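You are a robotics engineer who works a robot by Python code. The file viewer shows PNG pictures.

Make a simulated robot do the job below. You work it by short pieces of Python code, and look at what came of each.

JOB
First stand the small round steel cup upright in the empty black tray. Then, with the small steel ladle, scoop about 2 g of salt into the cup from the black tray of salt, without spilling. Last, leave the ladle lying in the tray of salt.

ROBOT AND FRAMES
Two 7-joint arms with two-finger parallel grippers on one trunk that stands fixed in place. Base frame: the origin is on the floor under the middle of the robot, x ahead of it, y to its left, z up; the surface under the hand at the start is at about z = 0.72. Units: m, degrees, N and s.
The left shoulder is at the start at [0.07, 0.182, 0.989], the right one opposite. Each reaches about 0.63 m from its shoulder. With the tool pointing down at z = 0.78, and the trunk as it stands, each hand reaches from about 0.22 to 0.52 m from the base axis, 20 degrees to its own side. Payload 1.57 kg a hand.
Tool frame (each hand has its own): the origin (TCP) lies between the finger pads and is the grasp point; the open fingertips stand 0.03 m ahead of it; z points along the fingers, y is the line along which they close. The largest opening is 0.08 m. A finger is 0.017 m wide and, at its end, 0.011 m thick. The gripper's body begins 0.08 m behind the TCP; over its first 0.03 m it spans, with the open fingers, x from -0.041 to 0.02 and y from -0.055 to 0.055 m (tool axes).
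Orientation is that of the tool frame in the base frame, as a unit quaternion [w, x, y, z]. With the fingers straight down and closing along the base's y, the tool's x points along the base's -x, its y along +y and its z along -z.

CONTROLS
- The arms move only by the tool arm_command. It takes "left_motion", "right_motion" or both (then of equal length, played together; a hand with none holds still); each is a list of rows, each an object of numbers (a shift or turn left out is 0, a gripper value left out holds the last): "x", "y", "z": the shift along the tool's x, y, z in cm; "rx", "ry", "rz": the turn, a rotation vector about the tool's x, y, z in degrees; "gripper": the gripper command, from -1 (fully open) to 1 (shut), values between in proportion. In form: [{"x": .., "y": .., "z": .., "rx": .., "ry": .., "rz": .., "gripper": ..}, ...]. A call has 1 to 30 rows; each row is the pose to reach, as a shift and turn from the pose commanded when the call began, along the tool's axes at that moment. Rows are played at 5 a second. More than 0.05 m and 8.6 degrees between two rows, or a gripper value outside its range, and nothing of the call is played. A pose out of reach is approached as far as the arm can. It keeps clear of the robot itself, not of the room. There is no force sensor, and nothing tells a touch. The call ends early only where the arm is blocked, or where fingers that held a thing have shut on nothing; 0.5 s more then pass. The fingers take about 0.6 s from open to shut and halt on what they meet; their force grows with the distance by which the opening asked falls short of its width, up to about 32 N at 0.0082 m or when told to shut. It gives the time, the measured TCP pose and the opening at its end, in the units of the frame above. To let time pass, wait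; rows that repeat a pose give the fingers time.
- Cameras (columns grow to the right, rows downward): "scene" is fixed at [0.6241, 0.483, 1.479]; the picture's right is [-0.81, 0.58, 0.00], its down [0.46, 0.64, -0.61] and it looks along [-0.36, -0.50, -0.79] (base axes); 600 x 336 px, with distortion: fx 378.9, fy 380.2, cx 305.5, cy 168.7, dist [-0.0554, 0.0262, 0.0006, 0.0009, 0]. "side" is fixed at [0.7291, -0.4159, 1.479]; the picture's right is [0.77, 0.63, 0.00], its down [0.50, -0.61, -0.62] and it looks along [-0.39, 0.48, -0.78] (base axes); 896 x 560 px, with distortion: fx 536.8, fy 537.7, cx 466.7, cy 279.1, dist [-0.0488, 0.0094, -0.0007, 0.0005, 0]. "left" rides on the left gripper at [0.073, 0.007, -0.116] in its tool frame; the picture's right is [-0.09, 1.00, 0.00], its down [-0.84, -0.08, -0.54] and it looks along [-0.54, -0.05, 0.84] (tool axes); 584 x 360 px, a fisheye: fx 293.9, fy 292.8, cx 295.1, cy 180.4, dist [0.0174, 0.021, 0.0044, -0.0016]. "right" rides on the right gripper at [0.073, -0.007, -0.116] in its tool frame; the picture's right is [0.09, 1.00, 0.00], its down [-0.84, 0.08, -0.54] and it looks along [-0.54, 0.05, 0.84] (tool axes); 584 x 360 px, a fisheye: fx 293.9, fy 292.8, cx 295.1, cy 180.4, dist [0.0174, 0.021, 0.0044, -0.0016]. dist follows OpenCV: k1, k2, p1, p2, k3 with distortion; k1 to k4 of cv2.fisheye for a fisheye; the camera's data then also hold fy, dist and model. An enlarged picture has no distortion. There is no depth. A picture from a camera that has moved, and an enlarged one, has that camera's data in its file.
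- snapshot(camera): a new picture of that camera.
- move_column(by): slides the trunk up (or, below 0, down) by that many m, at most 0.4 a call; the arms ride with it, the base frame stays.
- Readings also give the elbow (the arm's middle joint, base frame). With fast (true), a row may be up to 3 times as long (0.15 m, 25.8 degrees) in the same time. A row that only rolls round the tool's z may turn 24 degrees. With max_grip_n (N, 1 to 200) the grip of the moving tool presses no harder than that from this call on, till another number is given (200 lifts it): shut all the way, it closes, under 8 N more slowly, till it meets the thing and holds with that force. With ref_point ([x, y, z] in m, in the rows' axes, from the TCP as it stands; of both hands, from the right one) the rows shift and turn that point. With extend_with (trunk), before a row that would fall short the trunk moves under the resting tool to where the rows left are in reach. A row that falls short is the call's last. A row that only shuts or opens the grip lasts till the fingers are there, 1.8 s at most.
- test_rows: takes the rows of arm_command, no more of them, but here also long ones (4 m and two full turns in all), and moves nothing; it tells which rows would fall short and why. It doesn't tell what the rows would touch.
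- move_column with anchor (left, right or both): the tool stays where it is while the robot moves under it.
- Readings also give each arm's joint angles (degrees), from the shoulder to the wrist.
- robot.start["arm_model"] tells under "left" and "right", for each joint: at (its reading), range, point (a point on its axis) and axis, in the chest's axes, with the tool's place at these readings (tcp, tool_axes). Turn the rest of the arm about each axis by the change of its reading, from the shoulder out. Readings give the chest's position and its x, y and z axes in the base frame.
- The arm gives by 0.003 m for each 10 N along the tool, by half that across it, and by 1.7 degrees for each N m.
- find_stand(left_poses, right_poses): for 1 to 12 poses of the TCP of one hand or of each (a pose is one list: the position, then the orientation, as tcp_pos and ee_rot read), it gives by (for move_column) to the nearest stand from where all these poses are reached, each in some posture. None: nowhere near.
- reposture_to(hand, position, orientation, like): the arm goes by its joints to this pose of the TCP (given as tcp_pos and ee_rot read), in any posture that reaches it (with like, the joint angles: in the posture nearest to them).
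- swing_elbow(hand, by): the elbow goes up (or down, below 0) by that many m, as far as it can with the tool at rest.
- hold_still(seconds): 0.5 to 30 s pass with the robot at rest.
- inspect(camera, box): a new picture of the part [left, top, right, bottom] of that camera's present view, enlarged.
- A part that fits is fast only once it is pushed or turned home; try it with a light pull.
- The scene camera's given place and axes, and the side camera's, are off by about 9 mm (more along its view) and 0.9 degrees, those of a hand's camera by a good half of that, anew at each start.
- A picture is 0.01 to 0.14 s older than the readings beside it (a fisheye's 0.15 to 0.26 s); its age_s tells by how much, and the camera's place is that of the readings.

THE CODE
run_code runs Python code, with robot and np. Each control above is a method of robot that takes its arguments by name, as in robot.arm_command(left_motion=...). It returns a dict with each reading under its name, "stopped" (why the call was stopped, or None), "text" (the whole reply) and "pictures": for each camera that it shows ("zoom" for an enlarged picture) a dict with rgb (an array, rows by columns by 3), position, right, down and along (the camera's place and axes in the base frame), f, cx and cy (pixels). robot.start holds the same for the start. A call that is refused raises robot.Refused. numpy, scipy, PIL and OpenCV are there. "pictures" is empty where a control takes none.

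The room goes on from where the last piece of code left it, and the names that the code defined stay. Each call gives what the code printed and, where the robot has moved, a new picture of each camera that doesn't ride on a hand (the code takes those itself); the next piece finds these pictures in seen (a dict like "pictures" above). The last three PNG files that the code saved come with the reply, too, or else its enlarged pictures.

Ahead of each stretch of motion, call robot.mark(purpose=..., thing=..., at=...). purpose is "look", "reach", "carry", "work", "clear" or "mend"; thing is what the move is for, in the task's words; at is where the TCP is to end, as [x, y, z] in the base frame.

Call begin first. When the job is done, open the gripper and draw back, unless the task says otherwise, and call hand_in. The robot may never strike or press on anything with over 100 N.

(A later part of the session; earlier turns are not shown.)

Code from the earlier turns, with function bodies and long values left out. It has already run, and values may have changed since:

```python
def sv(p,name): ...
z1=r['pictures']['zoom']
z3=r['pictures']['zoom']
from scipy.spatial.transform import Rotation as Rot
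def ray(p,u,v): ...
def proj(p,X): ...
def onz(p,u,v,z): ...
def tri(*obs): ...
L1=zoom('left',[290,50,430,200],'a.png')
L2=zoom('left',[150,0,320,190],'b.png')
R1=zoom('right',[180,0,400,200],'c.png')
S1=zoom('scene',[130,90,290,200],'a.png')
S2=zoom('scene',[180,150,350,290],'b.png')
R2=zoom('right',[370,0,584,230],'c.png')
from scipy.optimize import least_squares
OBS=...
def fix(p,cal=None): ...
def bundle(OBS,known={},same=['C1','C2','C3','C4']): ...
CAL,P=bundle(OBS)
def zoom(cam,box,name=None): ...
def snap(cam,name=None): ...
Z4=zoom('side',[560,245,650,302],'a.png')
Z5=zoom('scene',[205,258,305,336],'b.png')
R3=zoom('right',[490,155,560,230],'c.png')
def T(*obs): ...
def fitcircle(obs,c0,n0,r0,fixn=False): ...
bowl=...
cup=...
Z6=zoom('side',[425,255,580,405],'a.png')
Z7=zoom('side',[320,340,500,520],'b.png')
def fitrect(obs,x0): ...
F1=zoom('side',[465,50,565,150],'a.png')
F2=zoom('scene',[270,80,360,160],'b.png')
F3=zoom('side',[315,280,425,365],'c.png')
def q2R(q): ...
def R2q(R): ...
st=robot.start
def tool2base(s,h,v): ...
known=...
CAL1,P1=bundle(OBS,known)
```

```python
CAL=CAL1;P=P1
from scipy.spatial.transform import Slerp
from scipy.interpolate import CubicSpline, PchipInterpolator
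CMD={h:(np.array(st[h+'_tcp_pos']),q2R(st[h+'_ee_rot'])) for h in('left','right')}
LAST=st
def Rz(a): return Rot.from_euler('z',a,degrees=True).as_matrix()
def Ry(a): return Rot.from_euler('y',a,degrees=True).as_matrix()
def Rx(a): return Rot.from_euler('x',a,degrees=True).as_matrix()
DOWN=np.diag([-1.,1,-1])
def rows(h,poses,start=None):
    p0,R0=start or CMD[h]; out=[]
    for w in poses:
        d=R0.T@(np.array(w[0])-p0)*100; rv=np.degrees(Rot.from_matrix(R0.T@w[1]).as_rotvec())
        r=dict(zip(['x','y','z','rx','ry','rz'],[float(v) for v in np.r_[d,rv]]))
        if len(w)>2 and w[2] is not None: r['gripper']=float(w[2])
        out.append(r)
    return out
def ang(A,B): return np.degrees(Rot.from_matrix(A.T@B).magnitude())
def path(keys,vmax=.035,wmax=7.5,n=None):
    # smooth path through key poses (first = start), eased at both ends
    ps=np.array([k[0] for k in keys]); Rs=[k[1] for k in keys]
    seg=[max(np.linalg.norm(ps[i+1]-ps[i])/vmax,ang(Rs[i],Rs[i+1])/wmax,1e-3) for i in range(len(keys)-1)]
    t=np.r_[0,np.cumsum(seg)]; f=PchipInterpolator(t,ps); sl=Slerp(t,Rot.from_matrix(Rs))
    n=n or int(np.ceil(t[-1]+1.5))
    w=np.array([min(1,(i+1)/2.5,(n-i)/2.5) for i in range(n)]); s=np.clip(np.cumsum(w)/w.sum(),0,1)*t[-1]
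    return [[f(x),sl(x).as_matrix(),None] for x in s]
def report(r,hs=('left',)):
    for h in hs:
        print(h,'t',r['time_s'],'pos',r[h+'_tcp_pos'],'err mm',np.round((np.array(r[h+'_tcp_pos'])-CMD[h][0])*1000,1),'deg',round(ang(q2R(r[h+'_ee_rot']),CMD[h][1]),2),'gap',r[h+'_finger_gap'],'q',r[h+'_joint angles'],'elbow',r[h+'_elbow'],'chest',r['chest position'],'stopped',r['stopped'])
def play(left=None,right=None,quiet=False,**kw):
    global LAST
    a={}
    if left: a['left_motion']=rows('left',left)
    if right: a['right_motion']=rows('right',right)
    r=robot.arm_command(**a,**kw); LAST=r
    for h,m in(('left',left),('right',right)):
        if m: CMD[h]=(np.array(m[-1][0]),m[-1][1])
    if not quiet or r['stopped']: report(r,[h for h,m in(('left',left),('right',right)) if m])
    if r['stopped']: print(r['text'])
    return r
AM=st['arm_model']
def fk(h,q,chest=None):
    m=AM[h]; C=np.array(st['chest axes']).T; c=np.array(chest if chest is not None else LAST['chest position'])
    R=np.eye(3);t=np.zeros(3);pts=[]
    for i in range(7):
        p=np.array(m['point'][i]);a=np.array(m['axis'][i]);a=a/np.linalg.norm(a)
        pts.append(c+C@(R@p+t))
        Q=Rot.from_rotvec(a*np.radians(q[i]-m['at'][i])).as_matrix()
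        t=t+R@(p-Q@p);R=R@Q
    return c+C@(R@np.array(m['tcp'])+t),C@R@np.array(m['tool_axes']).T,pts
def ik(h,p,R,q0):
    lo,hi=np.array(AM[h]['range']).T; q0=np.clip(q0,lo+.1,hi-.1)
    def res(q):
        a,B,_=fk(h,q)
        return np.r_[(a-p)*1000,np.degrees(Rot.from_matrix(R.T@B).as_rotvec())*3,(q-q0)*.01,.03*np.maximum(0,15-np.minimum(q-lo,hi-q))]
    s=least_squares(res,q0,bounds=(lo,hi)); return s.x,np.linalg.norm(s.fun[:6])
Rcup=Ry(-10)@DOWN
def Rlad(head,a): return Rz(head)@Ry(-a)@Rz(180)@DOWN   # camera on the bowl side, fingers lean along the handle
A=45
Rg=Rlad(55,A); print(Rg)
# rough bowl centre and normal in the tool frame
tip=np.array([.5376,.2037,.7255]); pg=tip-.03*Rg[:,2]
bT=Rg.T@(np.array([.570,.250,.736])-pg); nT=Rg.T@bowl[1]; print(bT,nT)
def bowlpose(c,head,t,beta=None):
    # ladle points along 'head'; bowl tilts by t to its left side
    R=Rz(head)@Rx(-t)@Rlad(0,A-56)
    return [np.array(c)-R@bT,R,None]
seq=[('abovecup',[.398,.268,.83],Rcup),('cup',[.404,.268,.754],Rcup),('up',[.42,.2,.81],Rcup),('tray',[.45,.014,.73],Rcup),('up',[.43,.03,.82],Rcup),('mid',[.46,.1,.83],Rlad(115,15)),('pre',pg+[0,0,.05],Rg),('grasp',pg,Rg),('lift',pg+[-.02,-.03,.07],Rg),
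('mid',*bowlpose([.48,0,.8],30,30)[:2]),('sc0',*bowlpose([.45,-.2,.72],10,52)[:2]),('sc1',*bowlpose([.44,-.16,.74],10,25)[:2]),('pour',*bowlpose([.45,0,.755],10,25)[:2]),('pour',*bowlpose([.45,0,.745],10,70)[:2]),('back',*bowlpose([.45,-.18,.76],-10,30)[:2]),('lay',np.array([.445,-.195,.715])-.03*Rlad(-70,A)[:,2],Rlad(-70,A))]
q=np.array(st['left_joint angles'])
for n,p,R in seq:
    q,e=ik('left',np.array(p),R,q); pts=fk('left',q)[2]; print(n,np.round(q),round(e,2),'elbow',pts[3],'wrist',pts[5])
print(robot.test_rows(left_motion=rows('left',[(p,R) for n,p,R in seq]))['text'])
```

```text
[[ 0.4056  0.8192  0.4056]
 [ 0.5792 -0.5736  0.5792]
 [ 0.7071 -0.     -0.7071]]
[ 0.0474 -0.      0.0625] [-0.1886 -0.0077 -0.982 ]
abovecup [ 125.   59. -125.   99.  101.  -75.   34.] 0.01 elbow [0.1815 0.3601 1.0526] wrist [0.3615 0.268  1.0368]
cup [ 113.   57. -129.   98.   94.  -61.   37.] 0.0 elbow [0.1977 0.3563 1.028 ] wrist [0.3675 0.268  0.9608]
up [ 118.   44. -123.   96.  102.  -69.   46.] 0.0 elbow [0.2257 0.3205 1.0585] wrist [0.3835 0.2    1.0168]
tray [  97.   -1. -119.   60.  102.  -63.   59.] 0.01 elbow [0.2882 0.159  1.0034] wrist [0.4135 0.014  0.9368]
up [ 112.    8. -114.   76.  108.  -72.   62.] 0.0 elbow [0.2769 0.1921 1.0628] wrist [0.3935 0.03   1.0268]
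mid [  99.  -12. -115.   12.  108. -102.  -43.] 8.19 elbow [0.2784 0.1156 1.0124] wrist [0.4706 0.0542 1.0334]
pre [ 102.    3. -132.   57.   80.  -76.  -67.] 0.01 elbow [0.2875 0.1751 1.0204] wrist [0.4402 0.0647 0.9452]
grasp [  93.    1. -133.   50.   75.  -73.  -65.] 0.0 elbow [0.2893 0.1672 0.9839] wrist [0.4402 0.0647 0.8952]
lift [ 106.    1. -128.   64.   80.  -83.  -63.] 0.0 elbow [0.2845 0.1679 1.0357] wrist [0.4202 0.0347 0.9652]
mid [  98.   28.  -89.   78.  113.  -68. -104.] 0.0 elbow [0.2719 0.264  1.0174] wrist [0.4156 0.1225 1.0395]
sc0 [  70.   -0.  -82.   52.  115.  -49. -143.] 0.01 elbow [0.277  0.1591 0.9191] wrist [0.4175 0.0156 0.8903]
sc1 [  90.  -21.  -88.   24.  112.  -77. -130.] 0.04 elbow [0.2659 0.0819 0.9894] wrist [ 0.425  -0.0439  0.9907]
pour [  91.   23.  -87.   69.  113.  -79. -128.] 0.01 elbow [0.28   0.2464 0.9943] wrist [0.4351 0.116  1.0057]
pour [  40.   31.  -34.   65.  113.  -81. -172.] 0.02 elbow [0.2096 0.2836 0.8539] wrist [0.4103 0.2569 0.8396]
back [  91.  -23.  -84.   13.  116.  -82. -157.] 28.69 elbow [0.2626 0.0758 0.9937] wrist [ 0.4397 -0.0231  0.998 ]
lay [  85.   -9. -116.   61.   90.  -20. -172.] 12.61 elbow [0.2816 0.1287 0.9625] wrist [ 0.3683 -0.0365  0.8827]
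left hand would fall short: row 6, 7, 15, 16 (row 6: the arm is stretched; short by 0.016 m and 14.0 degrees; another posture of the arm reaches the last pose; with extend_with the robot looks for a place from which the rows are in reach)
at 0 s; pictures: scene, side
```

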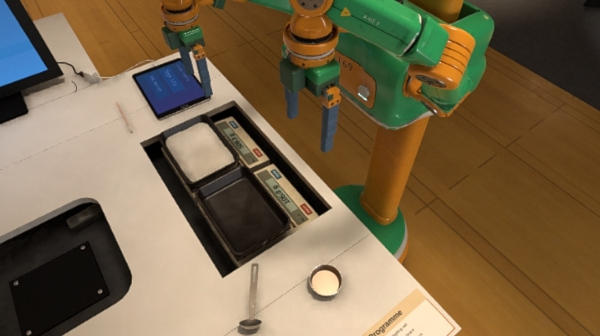

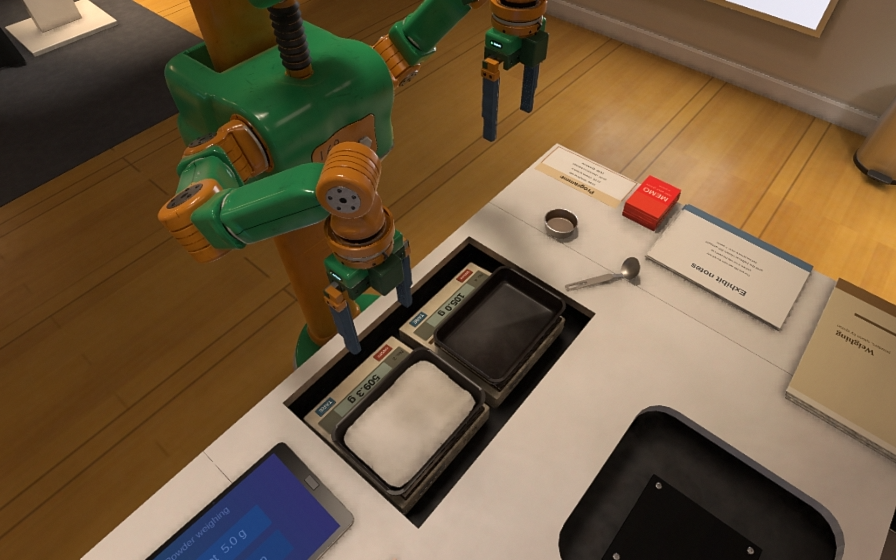

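```python
def laypose(head,g): 
    R=Rlad(head,A); return np.array(g)-.03*R[:,2],R
for lh in(-40,-50):
    seq=[('abovecup',[.398,.268,.83],Rcup),('cup',[.404,.268,.754],Rcup),('up',[.42,.2,.81],Rcup),('tray',[.45,.014,.73],Rcup),('up',[.435,.02,.80],Rcup),('mid',[.44,.11,.82],Rlad(110,25)),('pre',pg+[-.005,-.007,.04],Rg),('grasp',pg,Rg),('lift',pg+[-.02,-.03,.06],Rg),
    ('mid',*bowlpose([.47,0,.8],35,30)[:2]),('sc0',*bowlpose([.455,-.195,.72],25,52)[:2]),('sc1',*bowlpose([.435,-.16,.74],25,28)[:2]),('pour',*bowlpose([.45,0,.755],25,28)[:2]),('pour',*bowlpose([.45,0,.745],25,65)[:2]),('back',*bowlpose([.45,-.16,.76],15,35)[:2]),('lay',*laypose(lh,[.448,-.195,.715]))]
    q=np.array(st['left_joint angles'])
    for n,p,R in seq:
        q,e=ik('left',np.array(p),R,q); pts=fk('left',q)[2]; print(n,np.round(q),round(e,2),'elbow',pts[3],'wrist',pts[5])
    print(robot.test_rows(left_motion=rows('left',[(p,R) for n,p,R in seq]))['text'])
```

```text
abovecup [ 125.   59. -125.   99.  101.  -75.   34.] 0.01 elbow [0.1815 0.3601 1.0526] wrist [0.3615 0.268  1.0368]
cup [ 113.   57. -129.   98.   94.  -61.   37.] 0.0 elbow [0.1977 0.3563 1.028 ] wrist [0.3675 0.268  0.9608]
up [ 118.   44. -123.   96.  102.  -69.   46.] 0.0 elbow [0.2257 0.3205 1.0585] wrist [0.3835 0.2    1.0168]
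tray [  97.   -1. -119.   60.  102.  -63.   59.] 0.01 elbow [0.2882 0.159  1.0034] wrist [0.4135 0.014  0.9368]
up [ 108.    5. -115.   72.  106.  -70.   62.] 0.0 elbow [0.2813 0.1799 1.05  ] wrist [0.3985 0.02   1.0068]
mid [  96.  -16. -120.   12.  105. -106.  -46.] 4.65 elbow [0.2748 0.1025 1.0009] wrist [0.4635 0.0288 1.0112]
pre [ 101.    2. -132.   58.   79.  -77.  -65.] 0.01 elbow [0.288  0.1716 1.0158] wrist [0.4352 0.0577 0.9352]
grasp [  93.    1. -132.   50.   75.  -73.  -65.] 0.0 elbow [0.2893 0.1673 0.9838] wrist [0.4402 0.0647 0.8952]
lift [ 104.    1. -128.   63.   79.  -82.  -62.] 0.0 elbow [0.2856 0.1668 1.0298] wrist [0.4202 0.0347 0.9552]
mid [100.  30. -92.  87. 110. -64. -93.] 0.0 elbow [0.2671 0.2729 1.0231] wrist [0.3952 0.1164 1.0395]
sc0 [ 76.   6. -96.  75.  92. -27. -99.] 0.0 elbow [0.2823 0.1839 0.9326] wrist [0.3679 0.0048 0.8903]
sc1 [ 91.  -6. -93.  61. 104. -60. -94.] 0.0 elbow [0.2851 0.1364 0.9919] wrist [ 0.3851 -0.04    0.9842]
pour [  92.   31.  -91.   87.  109.  -65. -105.] 0.0 elbow [0.269  0.2748 0.9967] wrist [0.4001 0.12   0.9992]
pour [  50.   54.  -69.   98.  126.  -37. -156.] 0.01 elbow [0.1872 0.3453 0.9014] wrist [0.349  0.2295 0.8619]
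back [  89.   -2.  -88.   56.  111.  -62. -116.] 0.01 elbow [0.288  0.1534 0.9846] wrist [ 0.4142 -0.0054  0.9866]
lay [  79.  -16. -107.   64.   44.  -45. -115.] 0.01 elbow [0.2699 0.1017 0.945 ] wrist [ 0.318  -0.0859  0.8847]
left hand would fall short: row 6, 7, 16 (row 6: the arm is stretched; short by 0.021 m and 18.0 degrees; another posture of the arm reaches the last pose; with extend_with the robot looks for a place from which the rows are in reach)
abovecup [ 125.   59. -125.   99.  101.  -75.   34.] 0.01 elbow [0.1815 0.3601 1.0526] wrist [0.3615 0.268  1.0368]
cup [ 113.   57. -129.   98.   94.  -61.   37.] 0.0 elbow [0.1977 0.3563 1.028 ] wrist [0.3675 0.268  0.9608]
up [ 118.   44. -123.   96.  102.  -69.   46.] 0.0 elbow [0.2257 0.3205 1.0585] wrist [0.3835 0.2    1.0168]
tray [  97.   -1. -119.   60.  102.  -63.   59.] 0.01 elbow [0.2882 0.159  1.0034] wrist [0.4135 0.014  0.9368]
up [ 108.    5. -115.   72.  106.  -70.   62.] 0.0 elbow [0.2813 0.1799 1.05  ] wrist [0.3985 0.02   1.0068]
mid [  96.  -16. -120.   12.  105. -106.  -46.] 4.65 elbow [0.2748 0.1025 1.0009] wrist [0.4635 0.0288 1.0112]
pre [ 101.    2. -132.   58.   79.  -77.  -65.] 0.01 elbow [0.288  0.1716 1.0158] wrist [0.4352 0.0577 0.9352]
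grasp [  93.    1. -132.   50.   75.  -73.  -65.] 0.0 elbow [0.2893 0.1673 0.9838] wrist [0.4402 0.0647 0.8952]
lift [ 104.    1. -128.   63.   79.  -82.  -62.] 0.0 elbow [0.2856 0.1668 1.0298] wrist [0.4202 0.0347 0.9552]
mid [100.  30. -92.  87. 110. -64. -93.] 0.0 elbow [0.2671 0.2729 1.0231] wrist [0.3952 0.1164 1.0395]
sc0 [ 76.   6. -96.  75.  92. -27. -99.] 0.0 elbow [0.2823 0.1839 0.9326] wrist [0.3679 0.0048 0.8903]
sc1 [ 91.  -6. -93.  61. 104. -60. -94.] 0.0 elbow [0.2851 0.1364 0.9919] wrist [ 0.3851 -0.04    0.9842]
pour [  92.   31.  -91.   87.  109.  -65. -105.] 0.0 elbow [0.269  0.2748 0.9967] wrist [0.4001 0.12   0.9992]
pour [  50.   54.  -69.   98.  126.  -37. -156.] 0.01 elbow [0.1872 0.3453 0.9014] wrist [0.349  0.2295 0.8619]
back [  89.   -2.  -88.   56.  111.  -62. -116.] 0.01 elbow [0.288  0.1534 0.9846] wrist [ 0.4142 -0.0054  0.9866]
lay [  81.  -12. -108.   64.   54.  -35. -130.] 0.01 elbow [0.2761 0.1172 0.9482] wrist [ 0.3389 -0.065   0.8847]
left hand would fall short: row 6, 7, 16 (row 6: the arm is stretched; short by 0.021 m and 18.0 degrees; another posture of the arm reaches the last pose; with extend_with the robot looks for a place from which the rows are in reach)
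at 0 s; pictures: scene, side
```

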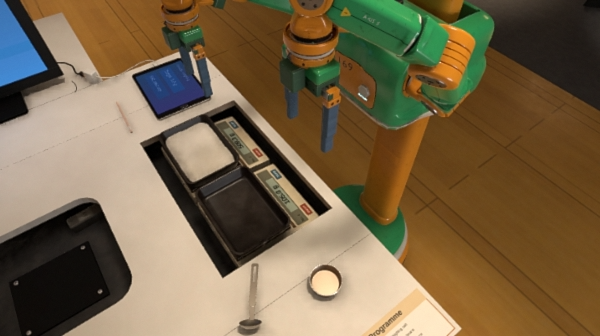

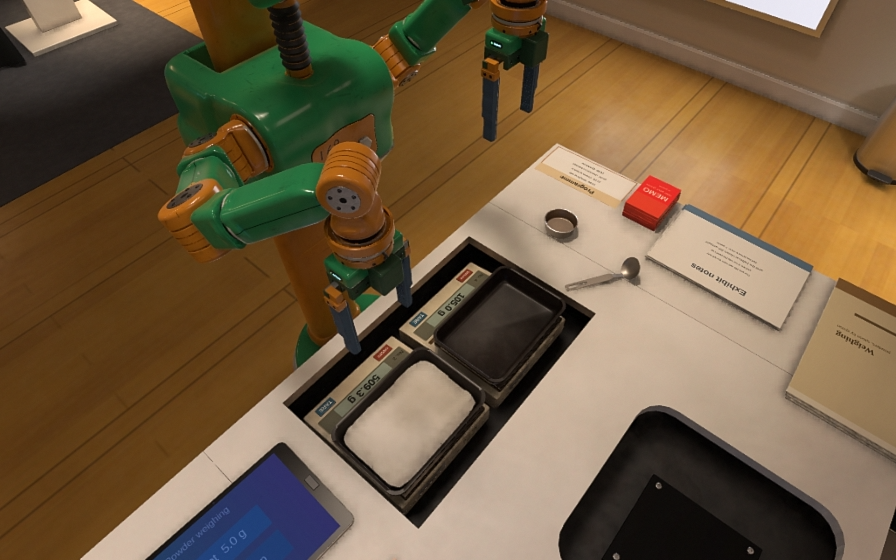

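```python
PR=(np.array([.36,-.33,.95]),CMD['right'][1])
for lh in(-30,-40,-50):
    seq=[('abovecup',[.398,.268,.83],Rcup),('cup',[.404,.268,.754],Rcup),('up',[.42,.2,.81],Rcup),('tray',[.45,.014,.73],Rcup),('up',[.435,.02,.80],Rcup),('pre',pg+[-.005,-.007,.04],Rg),('grasp',pg,Rg),('lift',pg+[-.02,-.03,.06],Rg),
    ('mid',*bowlpose([.47,0,.8],35,30)[:2]),('sc0',*bowlpose([.455,-.195,.72],25,52)[:2]),('sc1',*bowlpose([.435,-.16,.74],25,28)[:2]),('pour',*bowlpose([.45,0,.755],25,28)[:2]),('pour',*bowlpose([.45,0,.745],25,65)[:2]),('back',*bowlpose([.45,-.16,.76],15,35)[:2]),('lay',*laypose(lh,[.448,-.195,.715]))]
    print(robot.test_rows(left_motion=rows('left',[(p,R) for n,p,R in seq]),right_motion=rows('right',[PR]*len(seq)))['text'])
```

```text
left hand would fall short: row 15 (row 15: the arm would meet the robot's body; short by 0.013 m and 41.0 degrees; another posture of the arm reaches the last pose; with extend_with the robot looks for a place from which the rows are in reach)
left hand would fall short: row 15 (row 15: the arm would meet the robot's body; short by 0.009 m and 26.0 degrees; another posture of the arm reaches the last pose; with extend_with the robot looks for a place from which the rows are in reach)
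left hand would fall short: row 15 (row 15: joint 2, 3, 7 at its end (1 is at the shoulder); short by 0.008 m and 25.0 degrees; another posture of the arm reaches the last pose; with extend_with the robot looks for a place from which the rows are in reach)
at 0 s; pictures: scene, side
```

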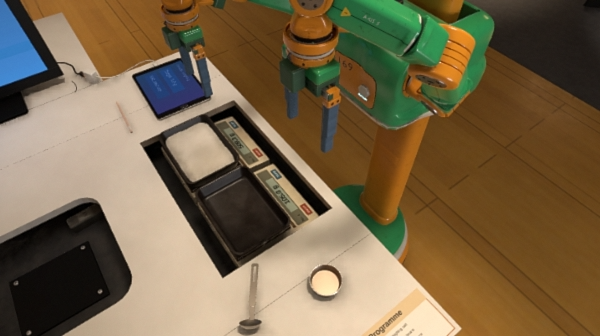

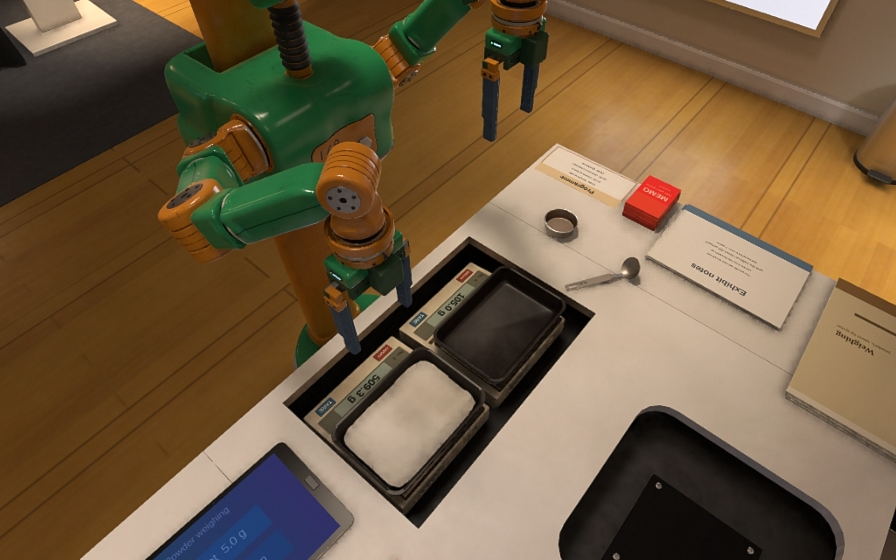

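```python
def tst(seq):
    return robot.test_rows(left_motion=rows('left',seq),right_motion=rows('right',[PR]*len(seq)))['text']
base=[([.435,.02,.80],Rcup),(pg+[-.005,-.007,.04],Rg),bowlpose([.47,0,.8],35,30),bowlpose([.45,0,.755],30,28)]
for lh in(-35,-45,-55):
  for g in ([.448,-.195,.715],[.45,-.175,.715]):
    for mids in ([bowlpose([.45,-.16,.76],30,35)],[bowlpose([.45,0,.745],30,55),bowlpose([.45,-.16,.76],30,35)]):
        print(lh,g,len(mids),tst(base+mids+[laypose(lh,g)])[:150])
```

```text
-35 [0.448, -0.195, 0.715] 1 left hand would fall short: row 6 (row 6: the arm would meet the robot's body; short by 0.011 m and 33.0 degrees; another posture of the arm reaches t
-35 [0.448, -0.195, 0.715] 2 left hand would fall short: row 7 (row 7: the arm would meet the robot's body; short by 0.011 m and 33.0 degrees; another posture of the arm reaches t
-35 [0.45, -0.175, 0.715] 1 left hand would fall short: row 6 (row 6: the arm would meet the robot's body; short by 0.009 m and 29.0 degrees; another posture of the arm reaches t
-35 [0.45, -0.175, 0.715] 2 left hand would fall short: row 7 (row 7: the arm would meet the robot's body; short by 0.009 m and 29.0 degrees; another posture of the arm reaches t
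-45 [0.448, -0.195, 0.715] 1 left hand would fall short: row 6 (row 6: the arm would meet the robot's body; short by 0.006 m and 19.0 degrees; another posture of the arm reaches t
-45 [0.448, -0.195, 0.715] 2 left hand would fall short: row 7 (row 7: the arm would meet the robot's body; short by 0.006 m and 19.0 degrees; another posture of the arm reaches t
-45 [0.45, -0.175, 0.715] 1 left hand would fall short: row 6 (row 6: the arm would meet the robot's body; short by 0.005 m and 15.0 degrees; another posture of the arm reaches t
-45 [0.45, -0.175, 0.715] 2 left hand would fall short: row 7 (row 7: the arm would meet the robot's body; short by 0.004 m and 15.0 degrees; another posture of the arm reaches t
-55 [0.448, -0.195, 0.715] 1 left hand would fall short: row 6 (row 6: joint 2, 3, 7 at its end (1 is at the shoulder); short by 0.004 m and 10.0 degrees; another posture of the a
-55 [0.448, -0.195, 0.715] 2 left hand would fall short: row 7 (row 7: the arm would meet the robot's body; short by 0.001 m and 5.0 degrees; another posture of the arm reaches th
-55 [0.45, -0.175, 0.715] 1 left hand would fall short: row 6 (row 6: joint 3, 7 at its end (1 is at the shoulder); short by 0.003 m and 9.0 degrees; another posture of the arm r
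-55 [0.45, -0.175, 0.715] 2 every row is in reach
at 0 s; pictures: scene, side
```

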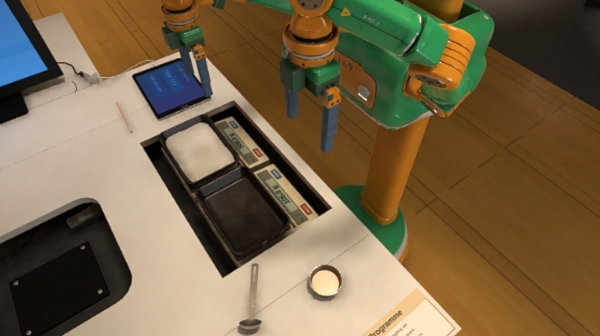

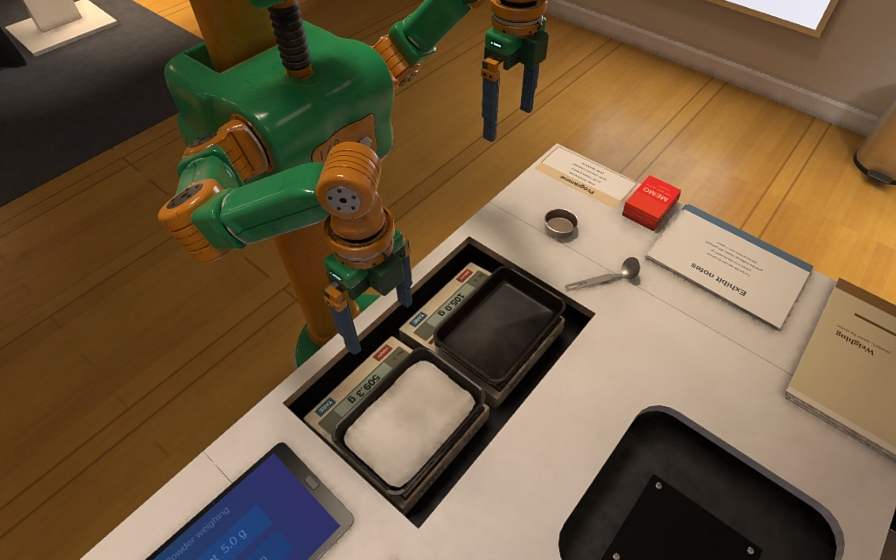

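```python
def setA(a):
    global A,Rg,pg,bT,nT
    A=a;Rg=Rlad(55,A);pg=tip-.03*Rg[:,2];bT=Rg.T@(np.array([.570,.250,.736])-pg); nT=Rg.T@bowl[1]
for a in(40,45):
  setA(a)
  for dz in(0,.06):
    base=[([.435,.02,.80],Rcup),(pg+[-.005,-.007,.04],Rg),(pg,Rg),bowlpose([.47,0,.8],35,30),bowlpose([.455,-.195,.72],25,52),bowlpose([.435,-.16,.74],25,28),bowlpose([.45,0,.755],25,28),bowlpose([.45,0,.745],25,55),bowlpose([.45,-.16,.76],25,35)]
    for lh in(-50,-55,-60,-65):
        s=base+[laypose(lh,[.452,-.19,.715])]
        print(a,dz,lh,tst([(np.array(w[0])+[0,0,dz],w[1]) for w in s])[:130])
setA(45)
```

```text
40 0 -50 left hand would fall short: row 10 (row 10: joint 2, 7 at its end (1 is at the shoulder); short by 0.007 m and 22.0 degrees; anoth
40 0 -55 left hand would fall short: row 10 (row 10: joint 2, 7 at its end (1 is at the shoulder); short by 0.004 m and 9.0 degrees; anothe
40 0 -60 every row is in reach
40 0 -65 every row is in reach
40 0.06 -50 left hand would fall short: row 10 (row 10: the arm would meet the robot's body; short by 0.006 m and 18.0 degrees; another postur
40 0.06 -55 left hand would fall short: row 10 (row 10: the arm would meet the robot's body; short by 0.003 m and 7.0 degrees; another posture
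40 0.06 -60 every row is in reach
40 0.06 -65 every row is in reach
45 0 -50 left hand would fall short: row 10 (row 10: joint 2, 3, 7 at its end (1 is at the shoulder); short by 0.008 m and 23.0 degrees; an
45 0 -55 left hand would fall short: row 10 (row 10: joint 2, 3, 7 at its end (1 is at the shoulder); short by 0.003 m and 8.0 degrees; ano
45 0 -60 every row is in reach
45 0 -65 every row is in reach
45 0.06 -50 left hand would fall short: row 2, 10 (row 2: joint 3 at its end (1 is at the shoulder); short by 0.102 m and 74.0 degrees; anothe
45 0.06 -55 left hand would fall short: row 2, 10 (row 2: joint 3 at its end (1 is at the shoulder); short by 0.102 m and 74.0 degrees; anothe
45 0.06 -60 left hand would fall short: row 2 (row 2: joint 3 at its end (1 is at the shoulder); short by 0.102 m and 74.0 degrees; another po
45 0.06 -65 left hand would fall short: row 2 (row 2: joint 3 at its end (1 is at the shoulder); short by 0.102 m and 74.0 degrees; another po
at 0 s; pictures: scene, side
```

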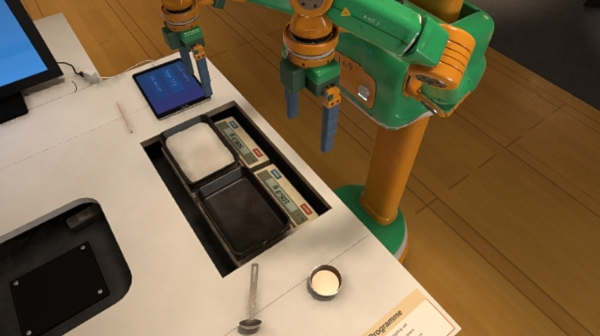

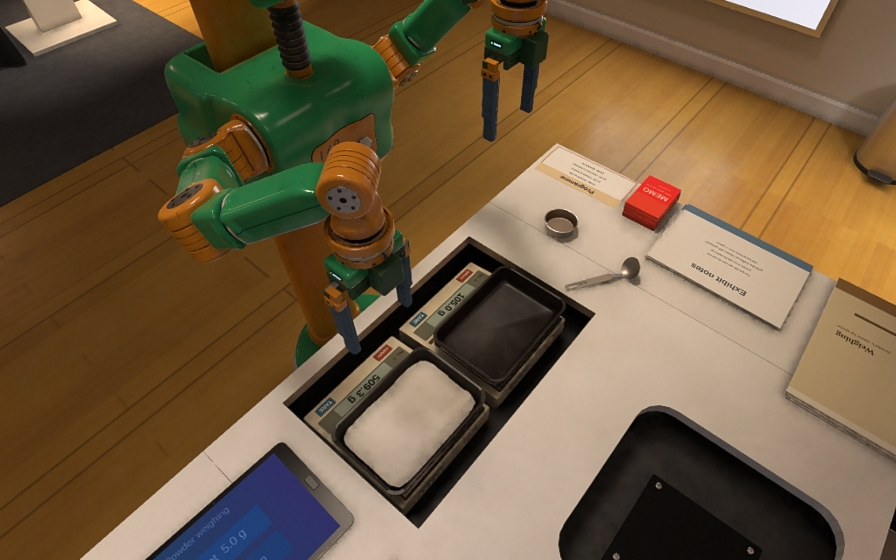

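```python
cupc=np.array([.4066,.2672,.740])
pc=cupc-.013*Rcup[:,2]
robot.mark(purpose='reach',thing='small round steel cup',at=pc.tolist())
r=play(left=path([CMD['left'],(pc+[-.008,-.01,.14],Ry(-8)@DOWN),(pc+[0,0,.06],Rcup)]))
L3=snap('left','a.png')
c=proj(fix(L3),cupc)[0]; print(c)
L4=zoom('left',[c[0]-80,max(0,c[1]-80),c[0]+80,c[1]+80],'b.png')
c=proj(fix(L3),[.53,.19,.72])[0]; print(c)
L5=zoom('left',[c[0]-90,c[1]-90,c[0]+90,min(360,c[1]+90)],'c.png')
```

```text
left t 3.0 pos [0.4033, 0.2673, 0.8127] err mm [-1.   0.1 -0.1] deg 0.23 gap 0.0802 q [120.5, 59.3, -123.0, 98.3, 98.6, -73.6, 34.7] elbow [0.185, 0.3576, 1.0455] chest [0.0032, 0.0011, 0.9903] stopped None
[292.6062 101.0387]
[228.2937 207.7588]
at 3 s; pictures: scene, side, a.png, b.png, c.png
```

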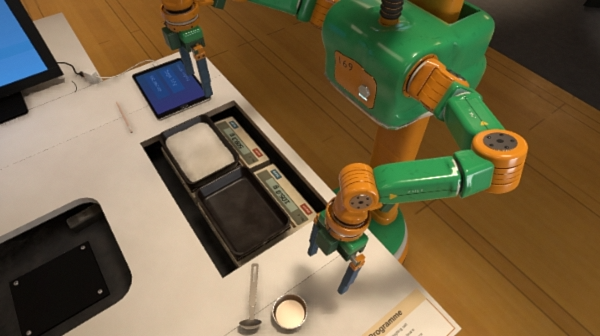

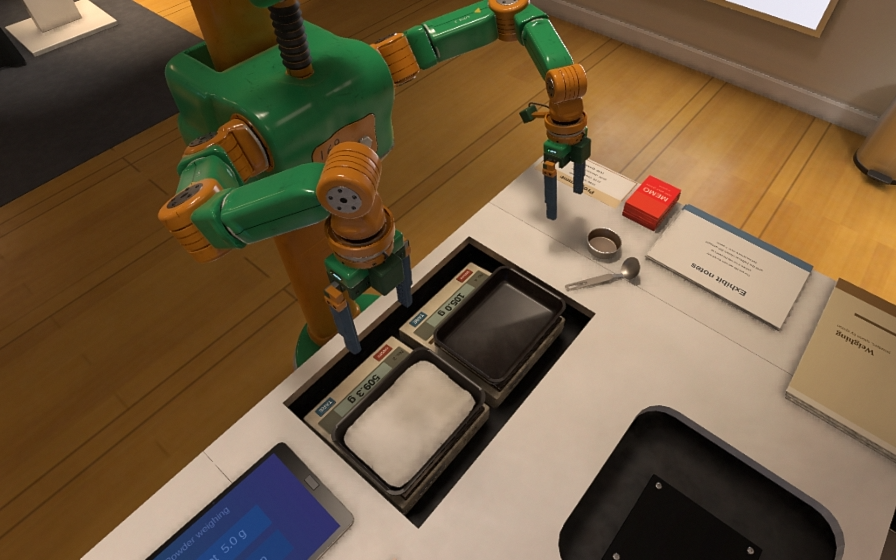

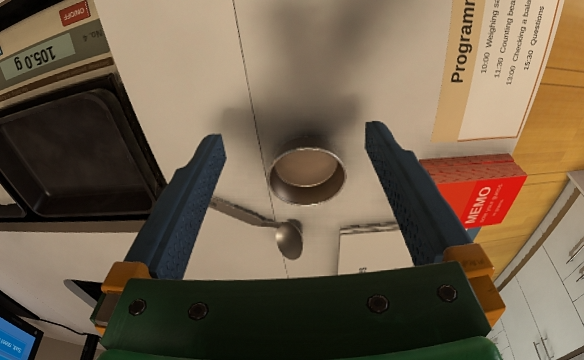

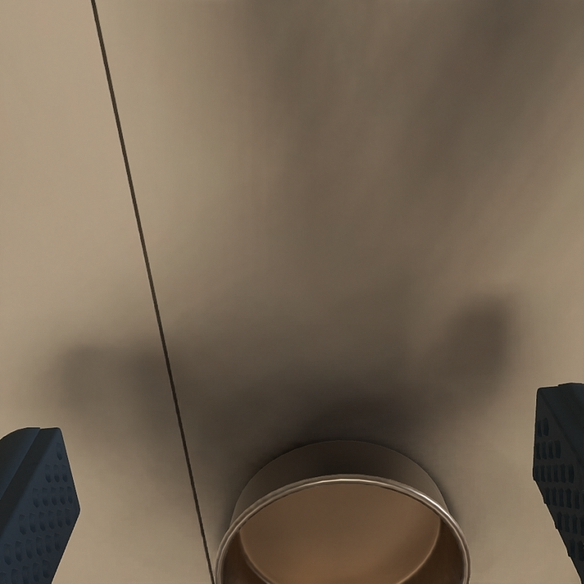

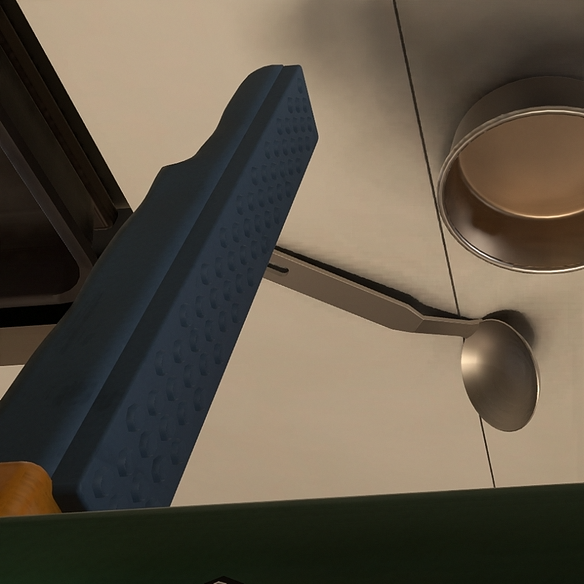

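```python
L6=zoom('left',[255,120,365,230],'a.png')
Z9=zoom('side',[560,215,660,300],'b.png')
S3=zoom('scene',[220,255,330,336],'c.png')
```

```text
at 3 s; pictures: a.png, b.png, c.png
```

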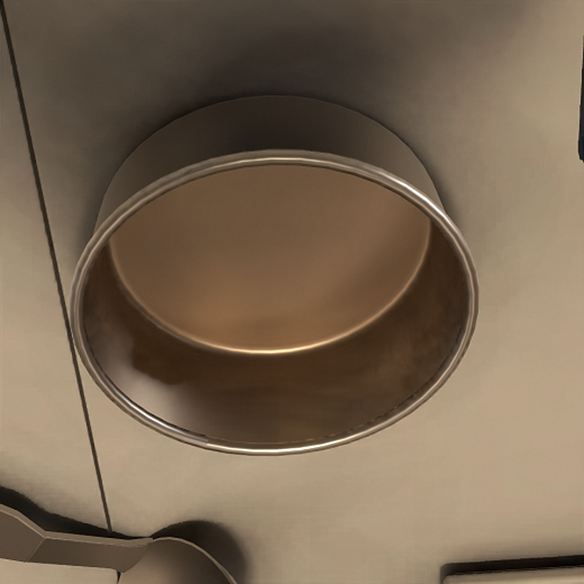

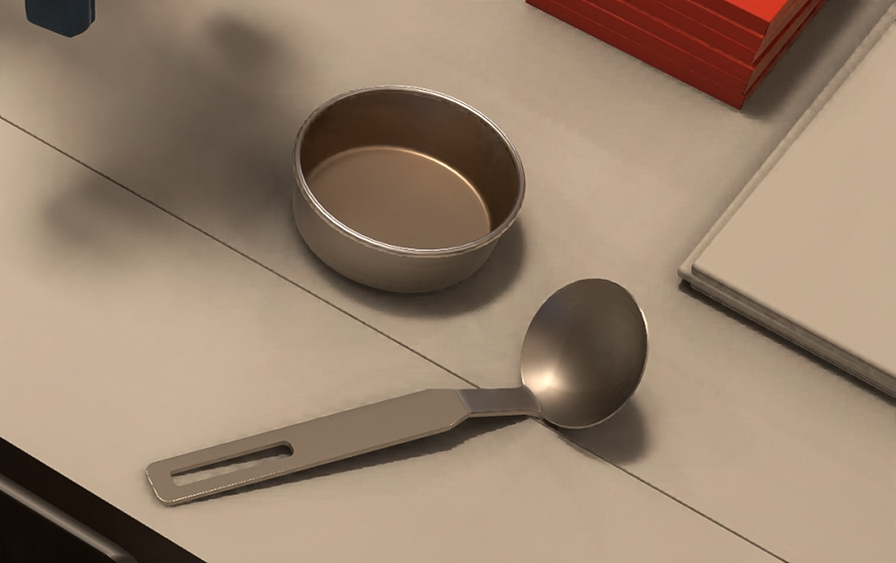

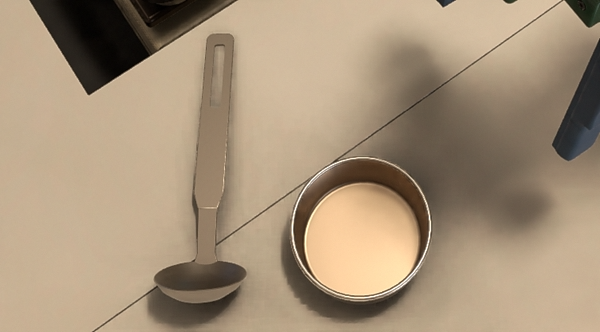

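```python
OBS['bend']=[(Z4,522,301),(Z5,288.5,203),(R3,251,311),(L1,241,472),(L5,418,326),(Z9,464,400.5),(S3,208,208),(L6,37,551)]
OBS['C2'].append((S3,88,95))
CAL,P=bundle(OBS,known)
o6=(L6,[(70,320),(100,230),(170,173),(275,149),(380,168),(450,220),(479,297),(450,375),(370,435),(270,456),(170,438),(100,387)])
o9=(Z9,[(293,155),(325,103),(390,85),(470,105),(526,180),(500,237),(425,256),(340,230)])
o3=(S3,[(290,230),(310,179),(362,156),(412,177),(432,222),(412,277),(360,302),(310,280)])
cup=fitcircle([o6,o9,o3],[.49,.27,.74],[0,0,1],.033,True); print(cup)
for o in(o6,o9,o3):
    Q=np.array([onz(fix(o[0]),u,v,cup[0][2])[:2] for u,v in o[1]]); s=least_squares(lambda x:np.linalg.norm(Q-x[:2],axis=1)-x[2],[.49,.27,.03]); print(s.x)
print('base',fitcircle([(L6,[(275,95),(180,114),(370,116),(125,160),(420,163)]),(Z9,[(400,293),(340,273),(460,282),(310,247)])],[.49,.27,.72],[0,0,1],.03,True))
```

```text
cost 36.9177773532954 151
scene [0.0036 0.0021 0.0256] [0.4972 0.5298 0.1648]
side [-0.0027 -0.0012 -0.0075] [-0.0523  0.1318 -0.5321]
left [-0.      0.0039 -0.0008] [-0.173   0.3705 -0.1119]
right [ 0.0022 -0.0003  0.0064] [0.1746 0.2065 0.3186]
C1 [0.2841 0.1349 0.7193] [0.0007 0.0007 0.0009] [[0.5, -0.5], [-0.4, -0.1], [-1.0, -0.3], [0.7, 0.1]]
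C2 [0.5691 0.135  0.7194] [0.0008 0.0007 0.0009] [[-0.3, 0.0], [-0.0, 0.0], [0.2, 0.6], [-0.4, 0.5], [-1.0, 0.2], [0.1, -0.8], [0.5, -0.1]]
C3 [ 0.2851 -0.3201  0.7193] [0.0012 0.0011 0.001 ] [[-0.4, -0.5], [-0.5, 0.4]]
C4 [ 0.5697 -0.3197  0.7194] [0.0011 0.0011 0.0009] [[-0.3, 0.2], [0.2, 0.6]]
T4 [ 0.3182 -0.0515  0.6754] [0.0008 0.0007 0.0013] [[1.2, 0.6], [-0.4, 0.5], [0.8, 0.4], [-0.1, -0.5], [0.4, -0.6]]
O4 [0.3179 0.0805 0.6758] [0.0008 0.0007 0.0013] [[0.5, -0.4], [-0.5, 0.1], [0.2, 0.5], [-0.1, -0.3]]
T3 [ 0.319  -0.2747  0.6755] [0.0009 0.0009 0.0017] [[0.5, 0.6], [0.1, -0.0], [0.4, -0.7]]
O3 [ 0.3188 -0.1427  0.6762] [0.0008 0.0007 0.0015] [[0.6, 0.7], [0.3, -0.4], [-0.5, -0.4]]
Hend [0.4987 0.1473 0.7211] [0.0008 0.0006 0.0009] [[-0.4, 0.5], [0.1, 0.1], [0.2, 0.2], [0.7, 0.4]]
slot [0.5118 0.1657 0.7228] [0.0008 0.0007 0.001 ] [[-0.2, 0.2], [-0.2, -0.3], [0.6, 0.0]]
cup [0.4066 0.2668 0.74  ] [0.0008 0.0007 0.001 ] [[-0.8, -1.7], [0.7, -0.8], [1.1, 0.3], [-3.0, 1.2]]
Lp [0.3552 0.1741 1.0113] [0.0005 0.0005 0.0005] [[-0.3, 0.0], [-0.0, 0.0]]
Lm [0.3549 0.093  1.0117] [0.0005 0.0005 0.0006] [[0.5, 0.7], [-0.0, 0.2]]
Rp [ 0.4101 -0.1583  0.9184] [0.0005 0.0005 0.0006] [[0.0, -0.3], [-0.7, 0.0]]
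Rm [ 0.4097 -0.2398  0.9186] [0.0006 0.0006 0.0007] [[0.3, 0.1]]
bend [0.5507 0.2212 0.7278] [0.0008 0.0006 0.0007] [[0.3, 0.3], [-0.1, -0.0], [1.2, -0.4], [-0.7, 0.4], [0.8, 0.4], [-0.0, 0.3], [-0.6, -0.1], [-0.5, -0.6]]
(array([0.4918, 0.2739, 0.7295]), array([0., 0., 1.]), np.float64(0.03516591872479098), np.float64(14.312689353591427))
[0.4901 0.2725 0.0352]
[0.4955 0.2853 0.0335]
[0.4971 0.2716 0.0334]
base (array([0.487 , 0.2727, 0.7268]), array([0., 0., 1.]), np.float64(0.03835585982094542), np.float64(12.86296348641969))
at 3 s; pictures: none, as the robot has not moved
```

```python
def hcircle(obs,x0,r=None):
    def res(x): return np.concatenate([np.linalg.norm(np.array([onz(fix(p),u,v,x[2])[:2] for u,v in uv])-x[:2],axis=1)-(r or x[3]) for p,uv in obs])*1000
    s=least_squares(res,x0); return s.x,np.sqrt(np.mean(s.fun**2))
cup=hcircle([o6,o9,o3],[.495,.275,.742,.033]); print(cup)
for o in(o6,o9,o3):
    Q=np.array([onz(fix(o[0]),u,v,cup[0][2])[:2] for u,v in o[1]]); s=least_squares(lambda x:np.linalg.norm(Q-x[:2],axis=1)-x[2],[.49,.27,.03]); print(s.x)
print('base',hcircle([(L6,[(275,95),(180,114),(370,116),(125,160),(420,163)]),(Z9,[(400,293),(340,273),(460,282),(310,247)])],[.49,.275,.72,.03]))
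```

```text
(array([0.4929, 0.2753, 0.7313, 0.0344]), np.float64(4.577586161688703))
[0.4883 0.2725 0.0348]
[0.4961 0.2835 0.0334]
[0.4974 0.2721 0.0333]
base (array([0.4955, 0.2454, 0.9292, 0.191 ]), np.float64(1.8763147054865872))
at 3 s; pictures: none, as the robot has not moved
```

```python
for z in(.736,.742,.746):
  for o in(o6,o9,o3):
    Q=np.array([onz(fix(o[0]),u,v,z)[:2] for u,v in o[1]]); s=least_squares(lambda x:np.linalg.norm(Q-x[:2],axis=1)-x[2],[.49,.27,.03]); print(z,s.x,np.abs(s.fun).max())
L6b=zoom('left',[255,120,365,230],'a.png')
Z9b=zoom('side',[560,215,660,300],'b.png')
S3b=zoom('scene',[220,255,330,336],'c.png')
print(robot.snapshot(camera='left')['text'])
```

```text
0.736 [0.484  0.2725 0.034 ] 0.00033640384647507654
0.736 [0.4975 0.2792 0.0332] 0.00030107147516390126
0.736 [0.4982 0.2734 0.0331] 0.00039138006030327993
0.742 [0.4784 0.2726 0.0329] 0.0003253688154740905
0.742 [0.4994 0.2736 0.0329] 0.0002986615885995428
0.742 [0.4991 0.2751 0.0328] 0.0003881250788026827
0.746 [0.4747 0.2726 0.0321] 0.0003180119720687241
0.746 [0.5006 0.2698 0.0327] 0.00029705495763365786
0.746 [0.4997 0.2762 0.0326] 0.00038595499843308706
taken
at 3 s; pictures: a.png, b.png, c.png
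```

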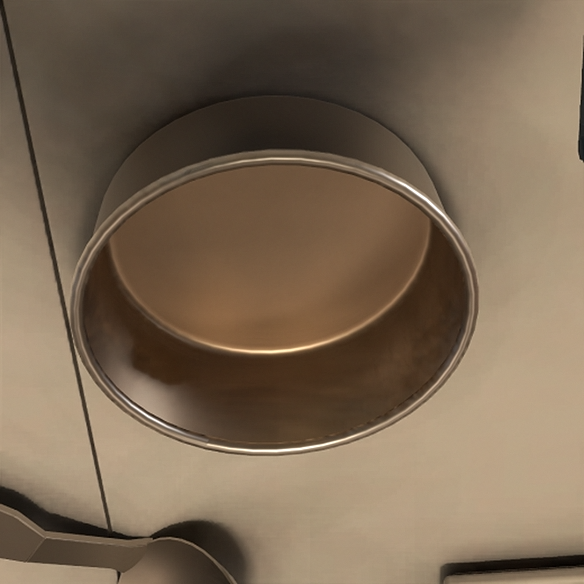

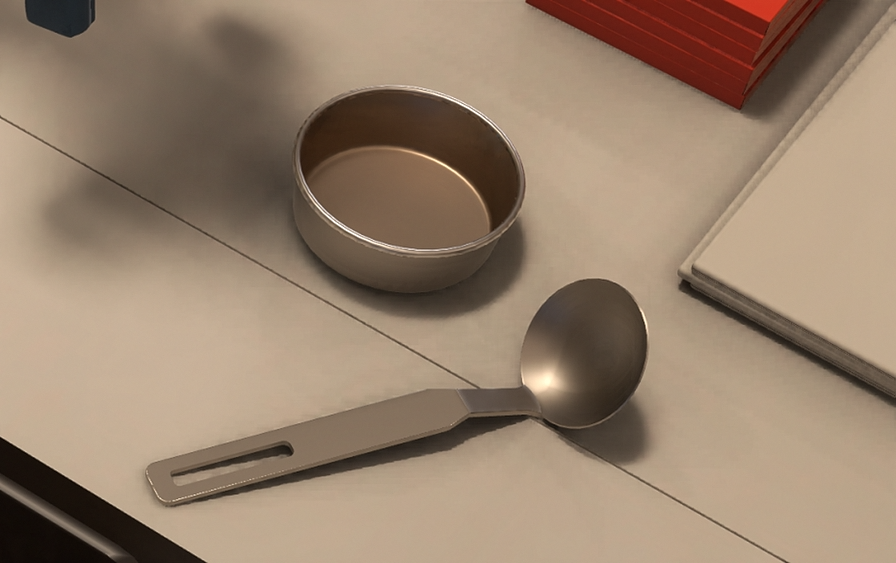

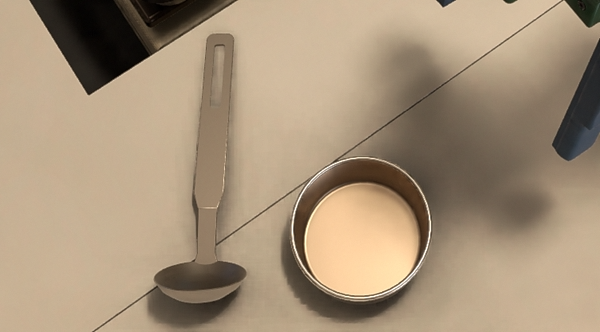

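```python
print(L6['age_s'],Z9['age_s'],S3['age_s'])
r=robot.hold_still(seconds=0.6); LAST=r; report(r)
L6=zoom('left',[255,140,365,250],'a.png')
Z9=zoom('side',[560,215,660,300],'b.png')
S3=zoom('scene',[220,255,330,336],'c.png')
```

```text
0.229 0.048 0.032
left t 3.6 pos [0.4034, 0.2674, 0.8126] err mm [-0.9  0.2 -0.2] deg 0.23 gap 0.0802 q [120.5, 59.3, -123.0, 98.2, 98.6, -73.6, 34.6] elbow [0.185, 0.3576, 1.0455] chest [0.0032, 0.001, 0.9903] stopped None
at 4 s; pictures: scene, side, a.png, b.png, c.png
```

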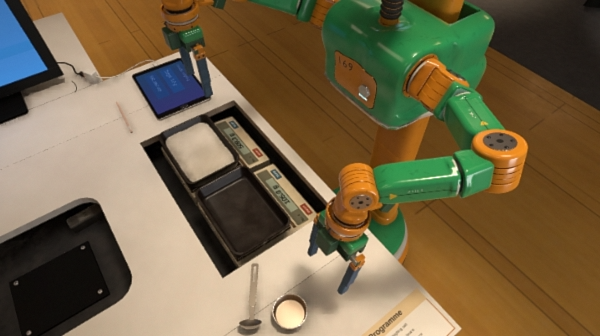

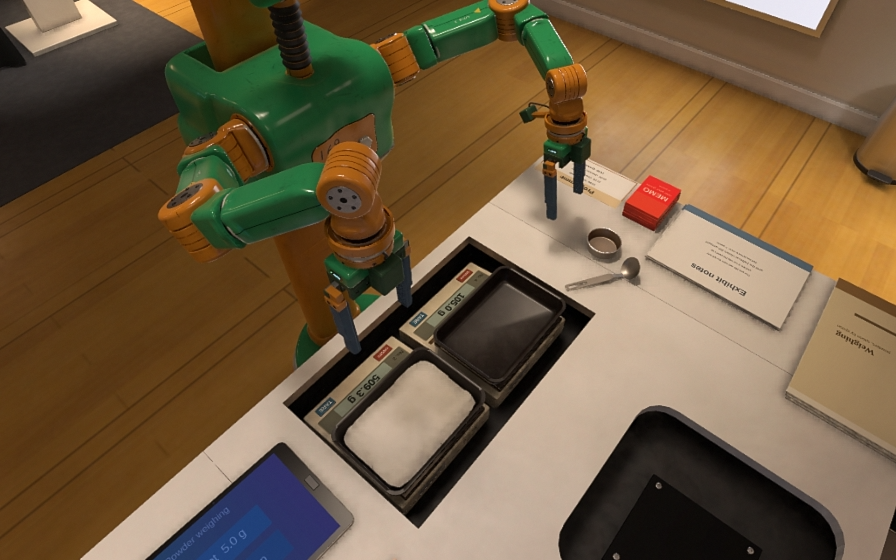

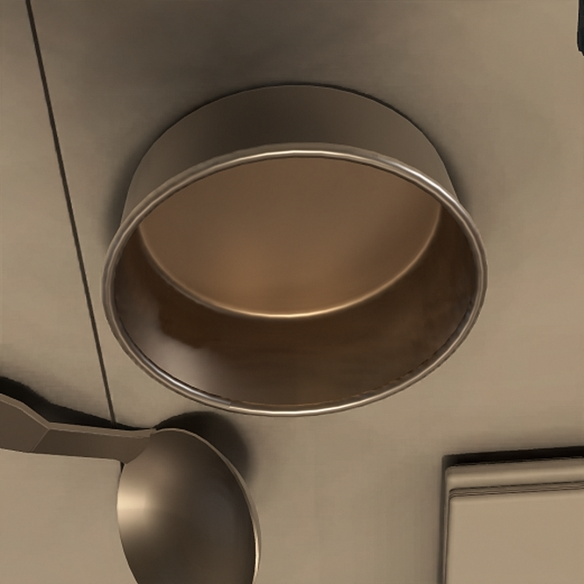

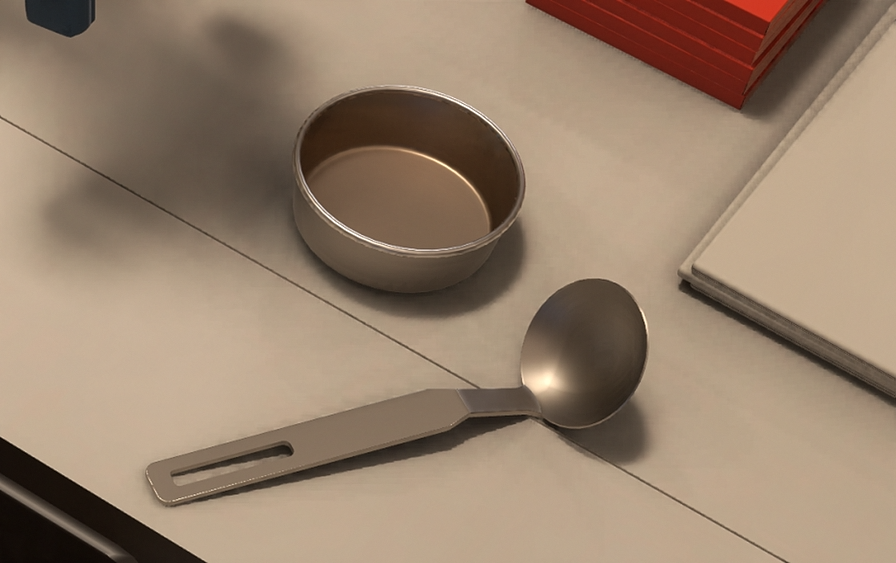

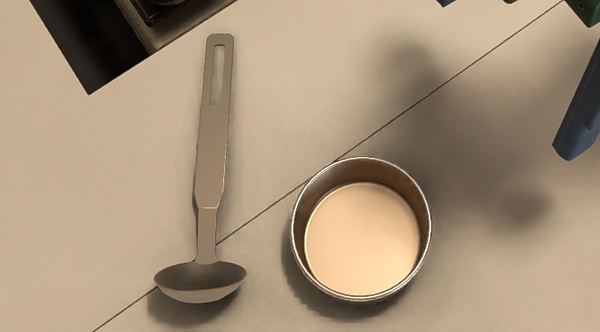

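```python
o6=(L6,[(103,285),(130,213),(200,163),(300,142),(400,161),(460,205),(488,275),(455,349),(380,399),(290,417),(190,398),(125,347)])
cup=hcircle([o6,o9,o3],[.495,.275,.742,.033]); print(cup)
cupc=cup[0][:3]
Rcup=Ry(-15)@DOWN
pc=cupc-.014*Rcup[:,2]
assert cup[1]<1
robot.mark(purpose='reach',thing='small round steel cup',at=pc.tolist())
r=play(left=path([CMD['left'],(pc+[-.035,-.002,.045],Ry(-14)@DOWN),(pc-.028*Rcup[:,2],Rcup)],vmax=.028))
L3=snap('left','a.png')
print(proj(fix(L3),cupc))
```

```text
(array([0.499 , 0.2748, 0.7408, 0.0329]), np.float64(0.2638193282956772))
left t 5.0 pos [0.4885, 0.2757, 0.7828] err mm [0.4 0.9 1.4] deg 0.31 gap 0.0802 q [104.8, 44.3, -118.2, 68.1, 101.1, -63.8, 21.5] elbow [0.2353, 0.3232, 1.0216] chest [0.0037, 0.0009, 0.9903] stopped None
[[290.6305 130.5211]]
at 5 s; pictures: scene, side, a.png
```

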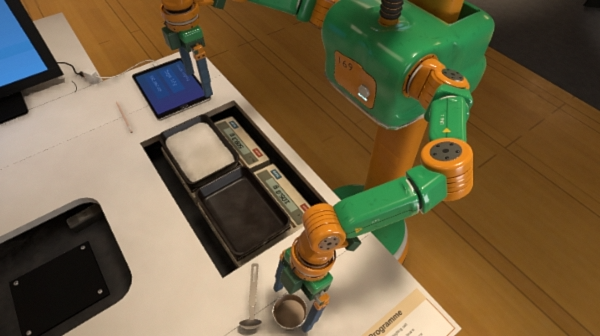

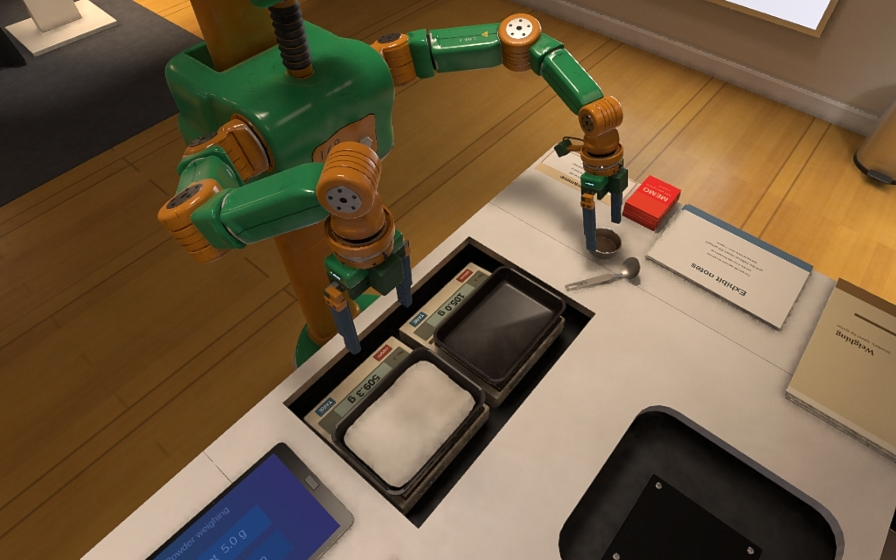

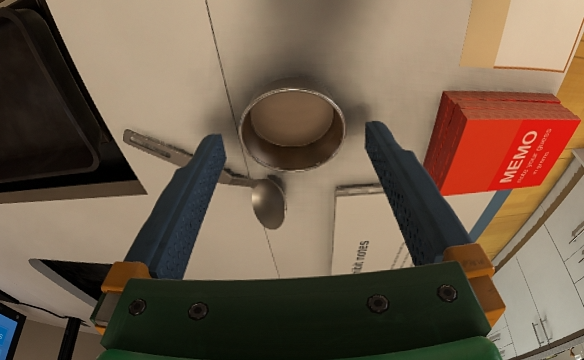

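```python
L7=zoom('left',[110,110,300,250],'b.png')
m=path([CMD['left'],(pc+[0,-.0004,-.0005],Rcup)],n=4)
m+= [[m[-1][0],Rcup,1]]
r=play(left=m,max_grip_n=12); GR=r
L8=zoom('left',[210,90,380,240],'a.png')
```

```text
left t 8.1 pos [0.4961, 0.2743, 0.755] err mm [ 0.7 -0.1  1.2] deg 0.37 gap 0.0627 q [99.2, 42.0, -117.4, 63.7, 100.6, -59.9, 20.3] elbow [0.2454, 0.3143, 1.0071] chest [0.0034, 0.0007, 0.9903] stopped None
at 8 s; pictures: scene, side, b.png, a.png
```

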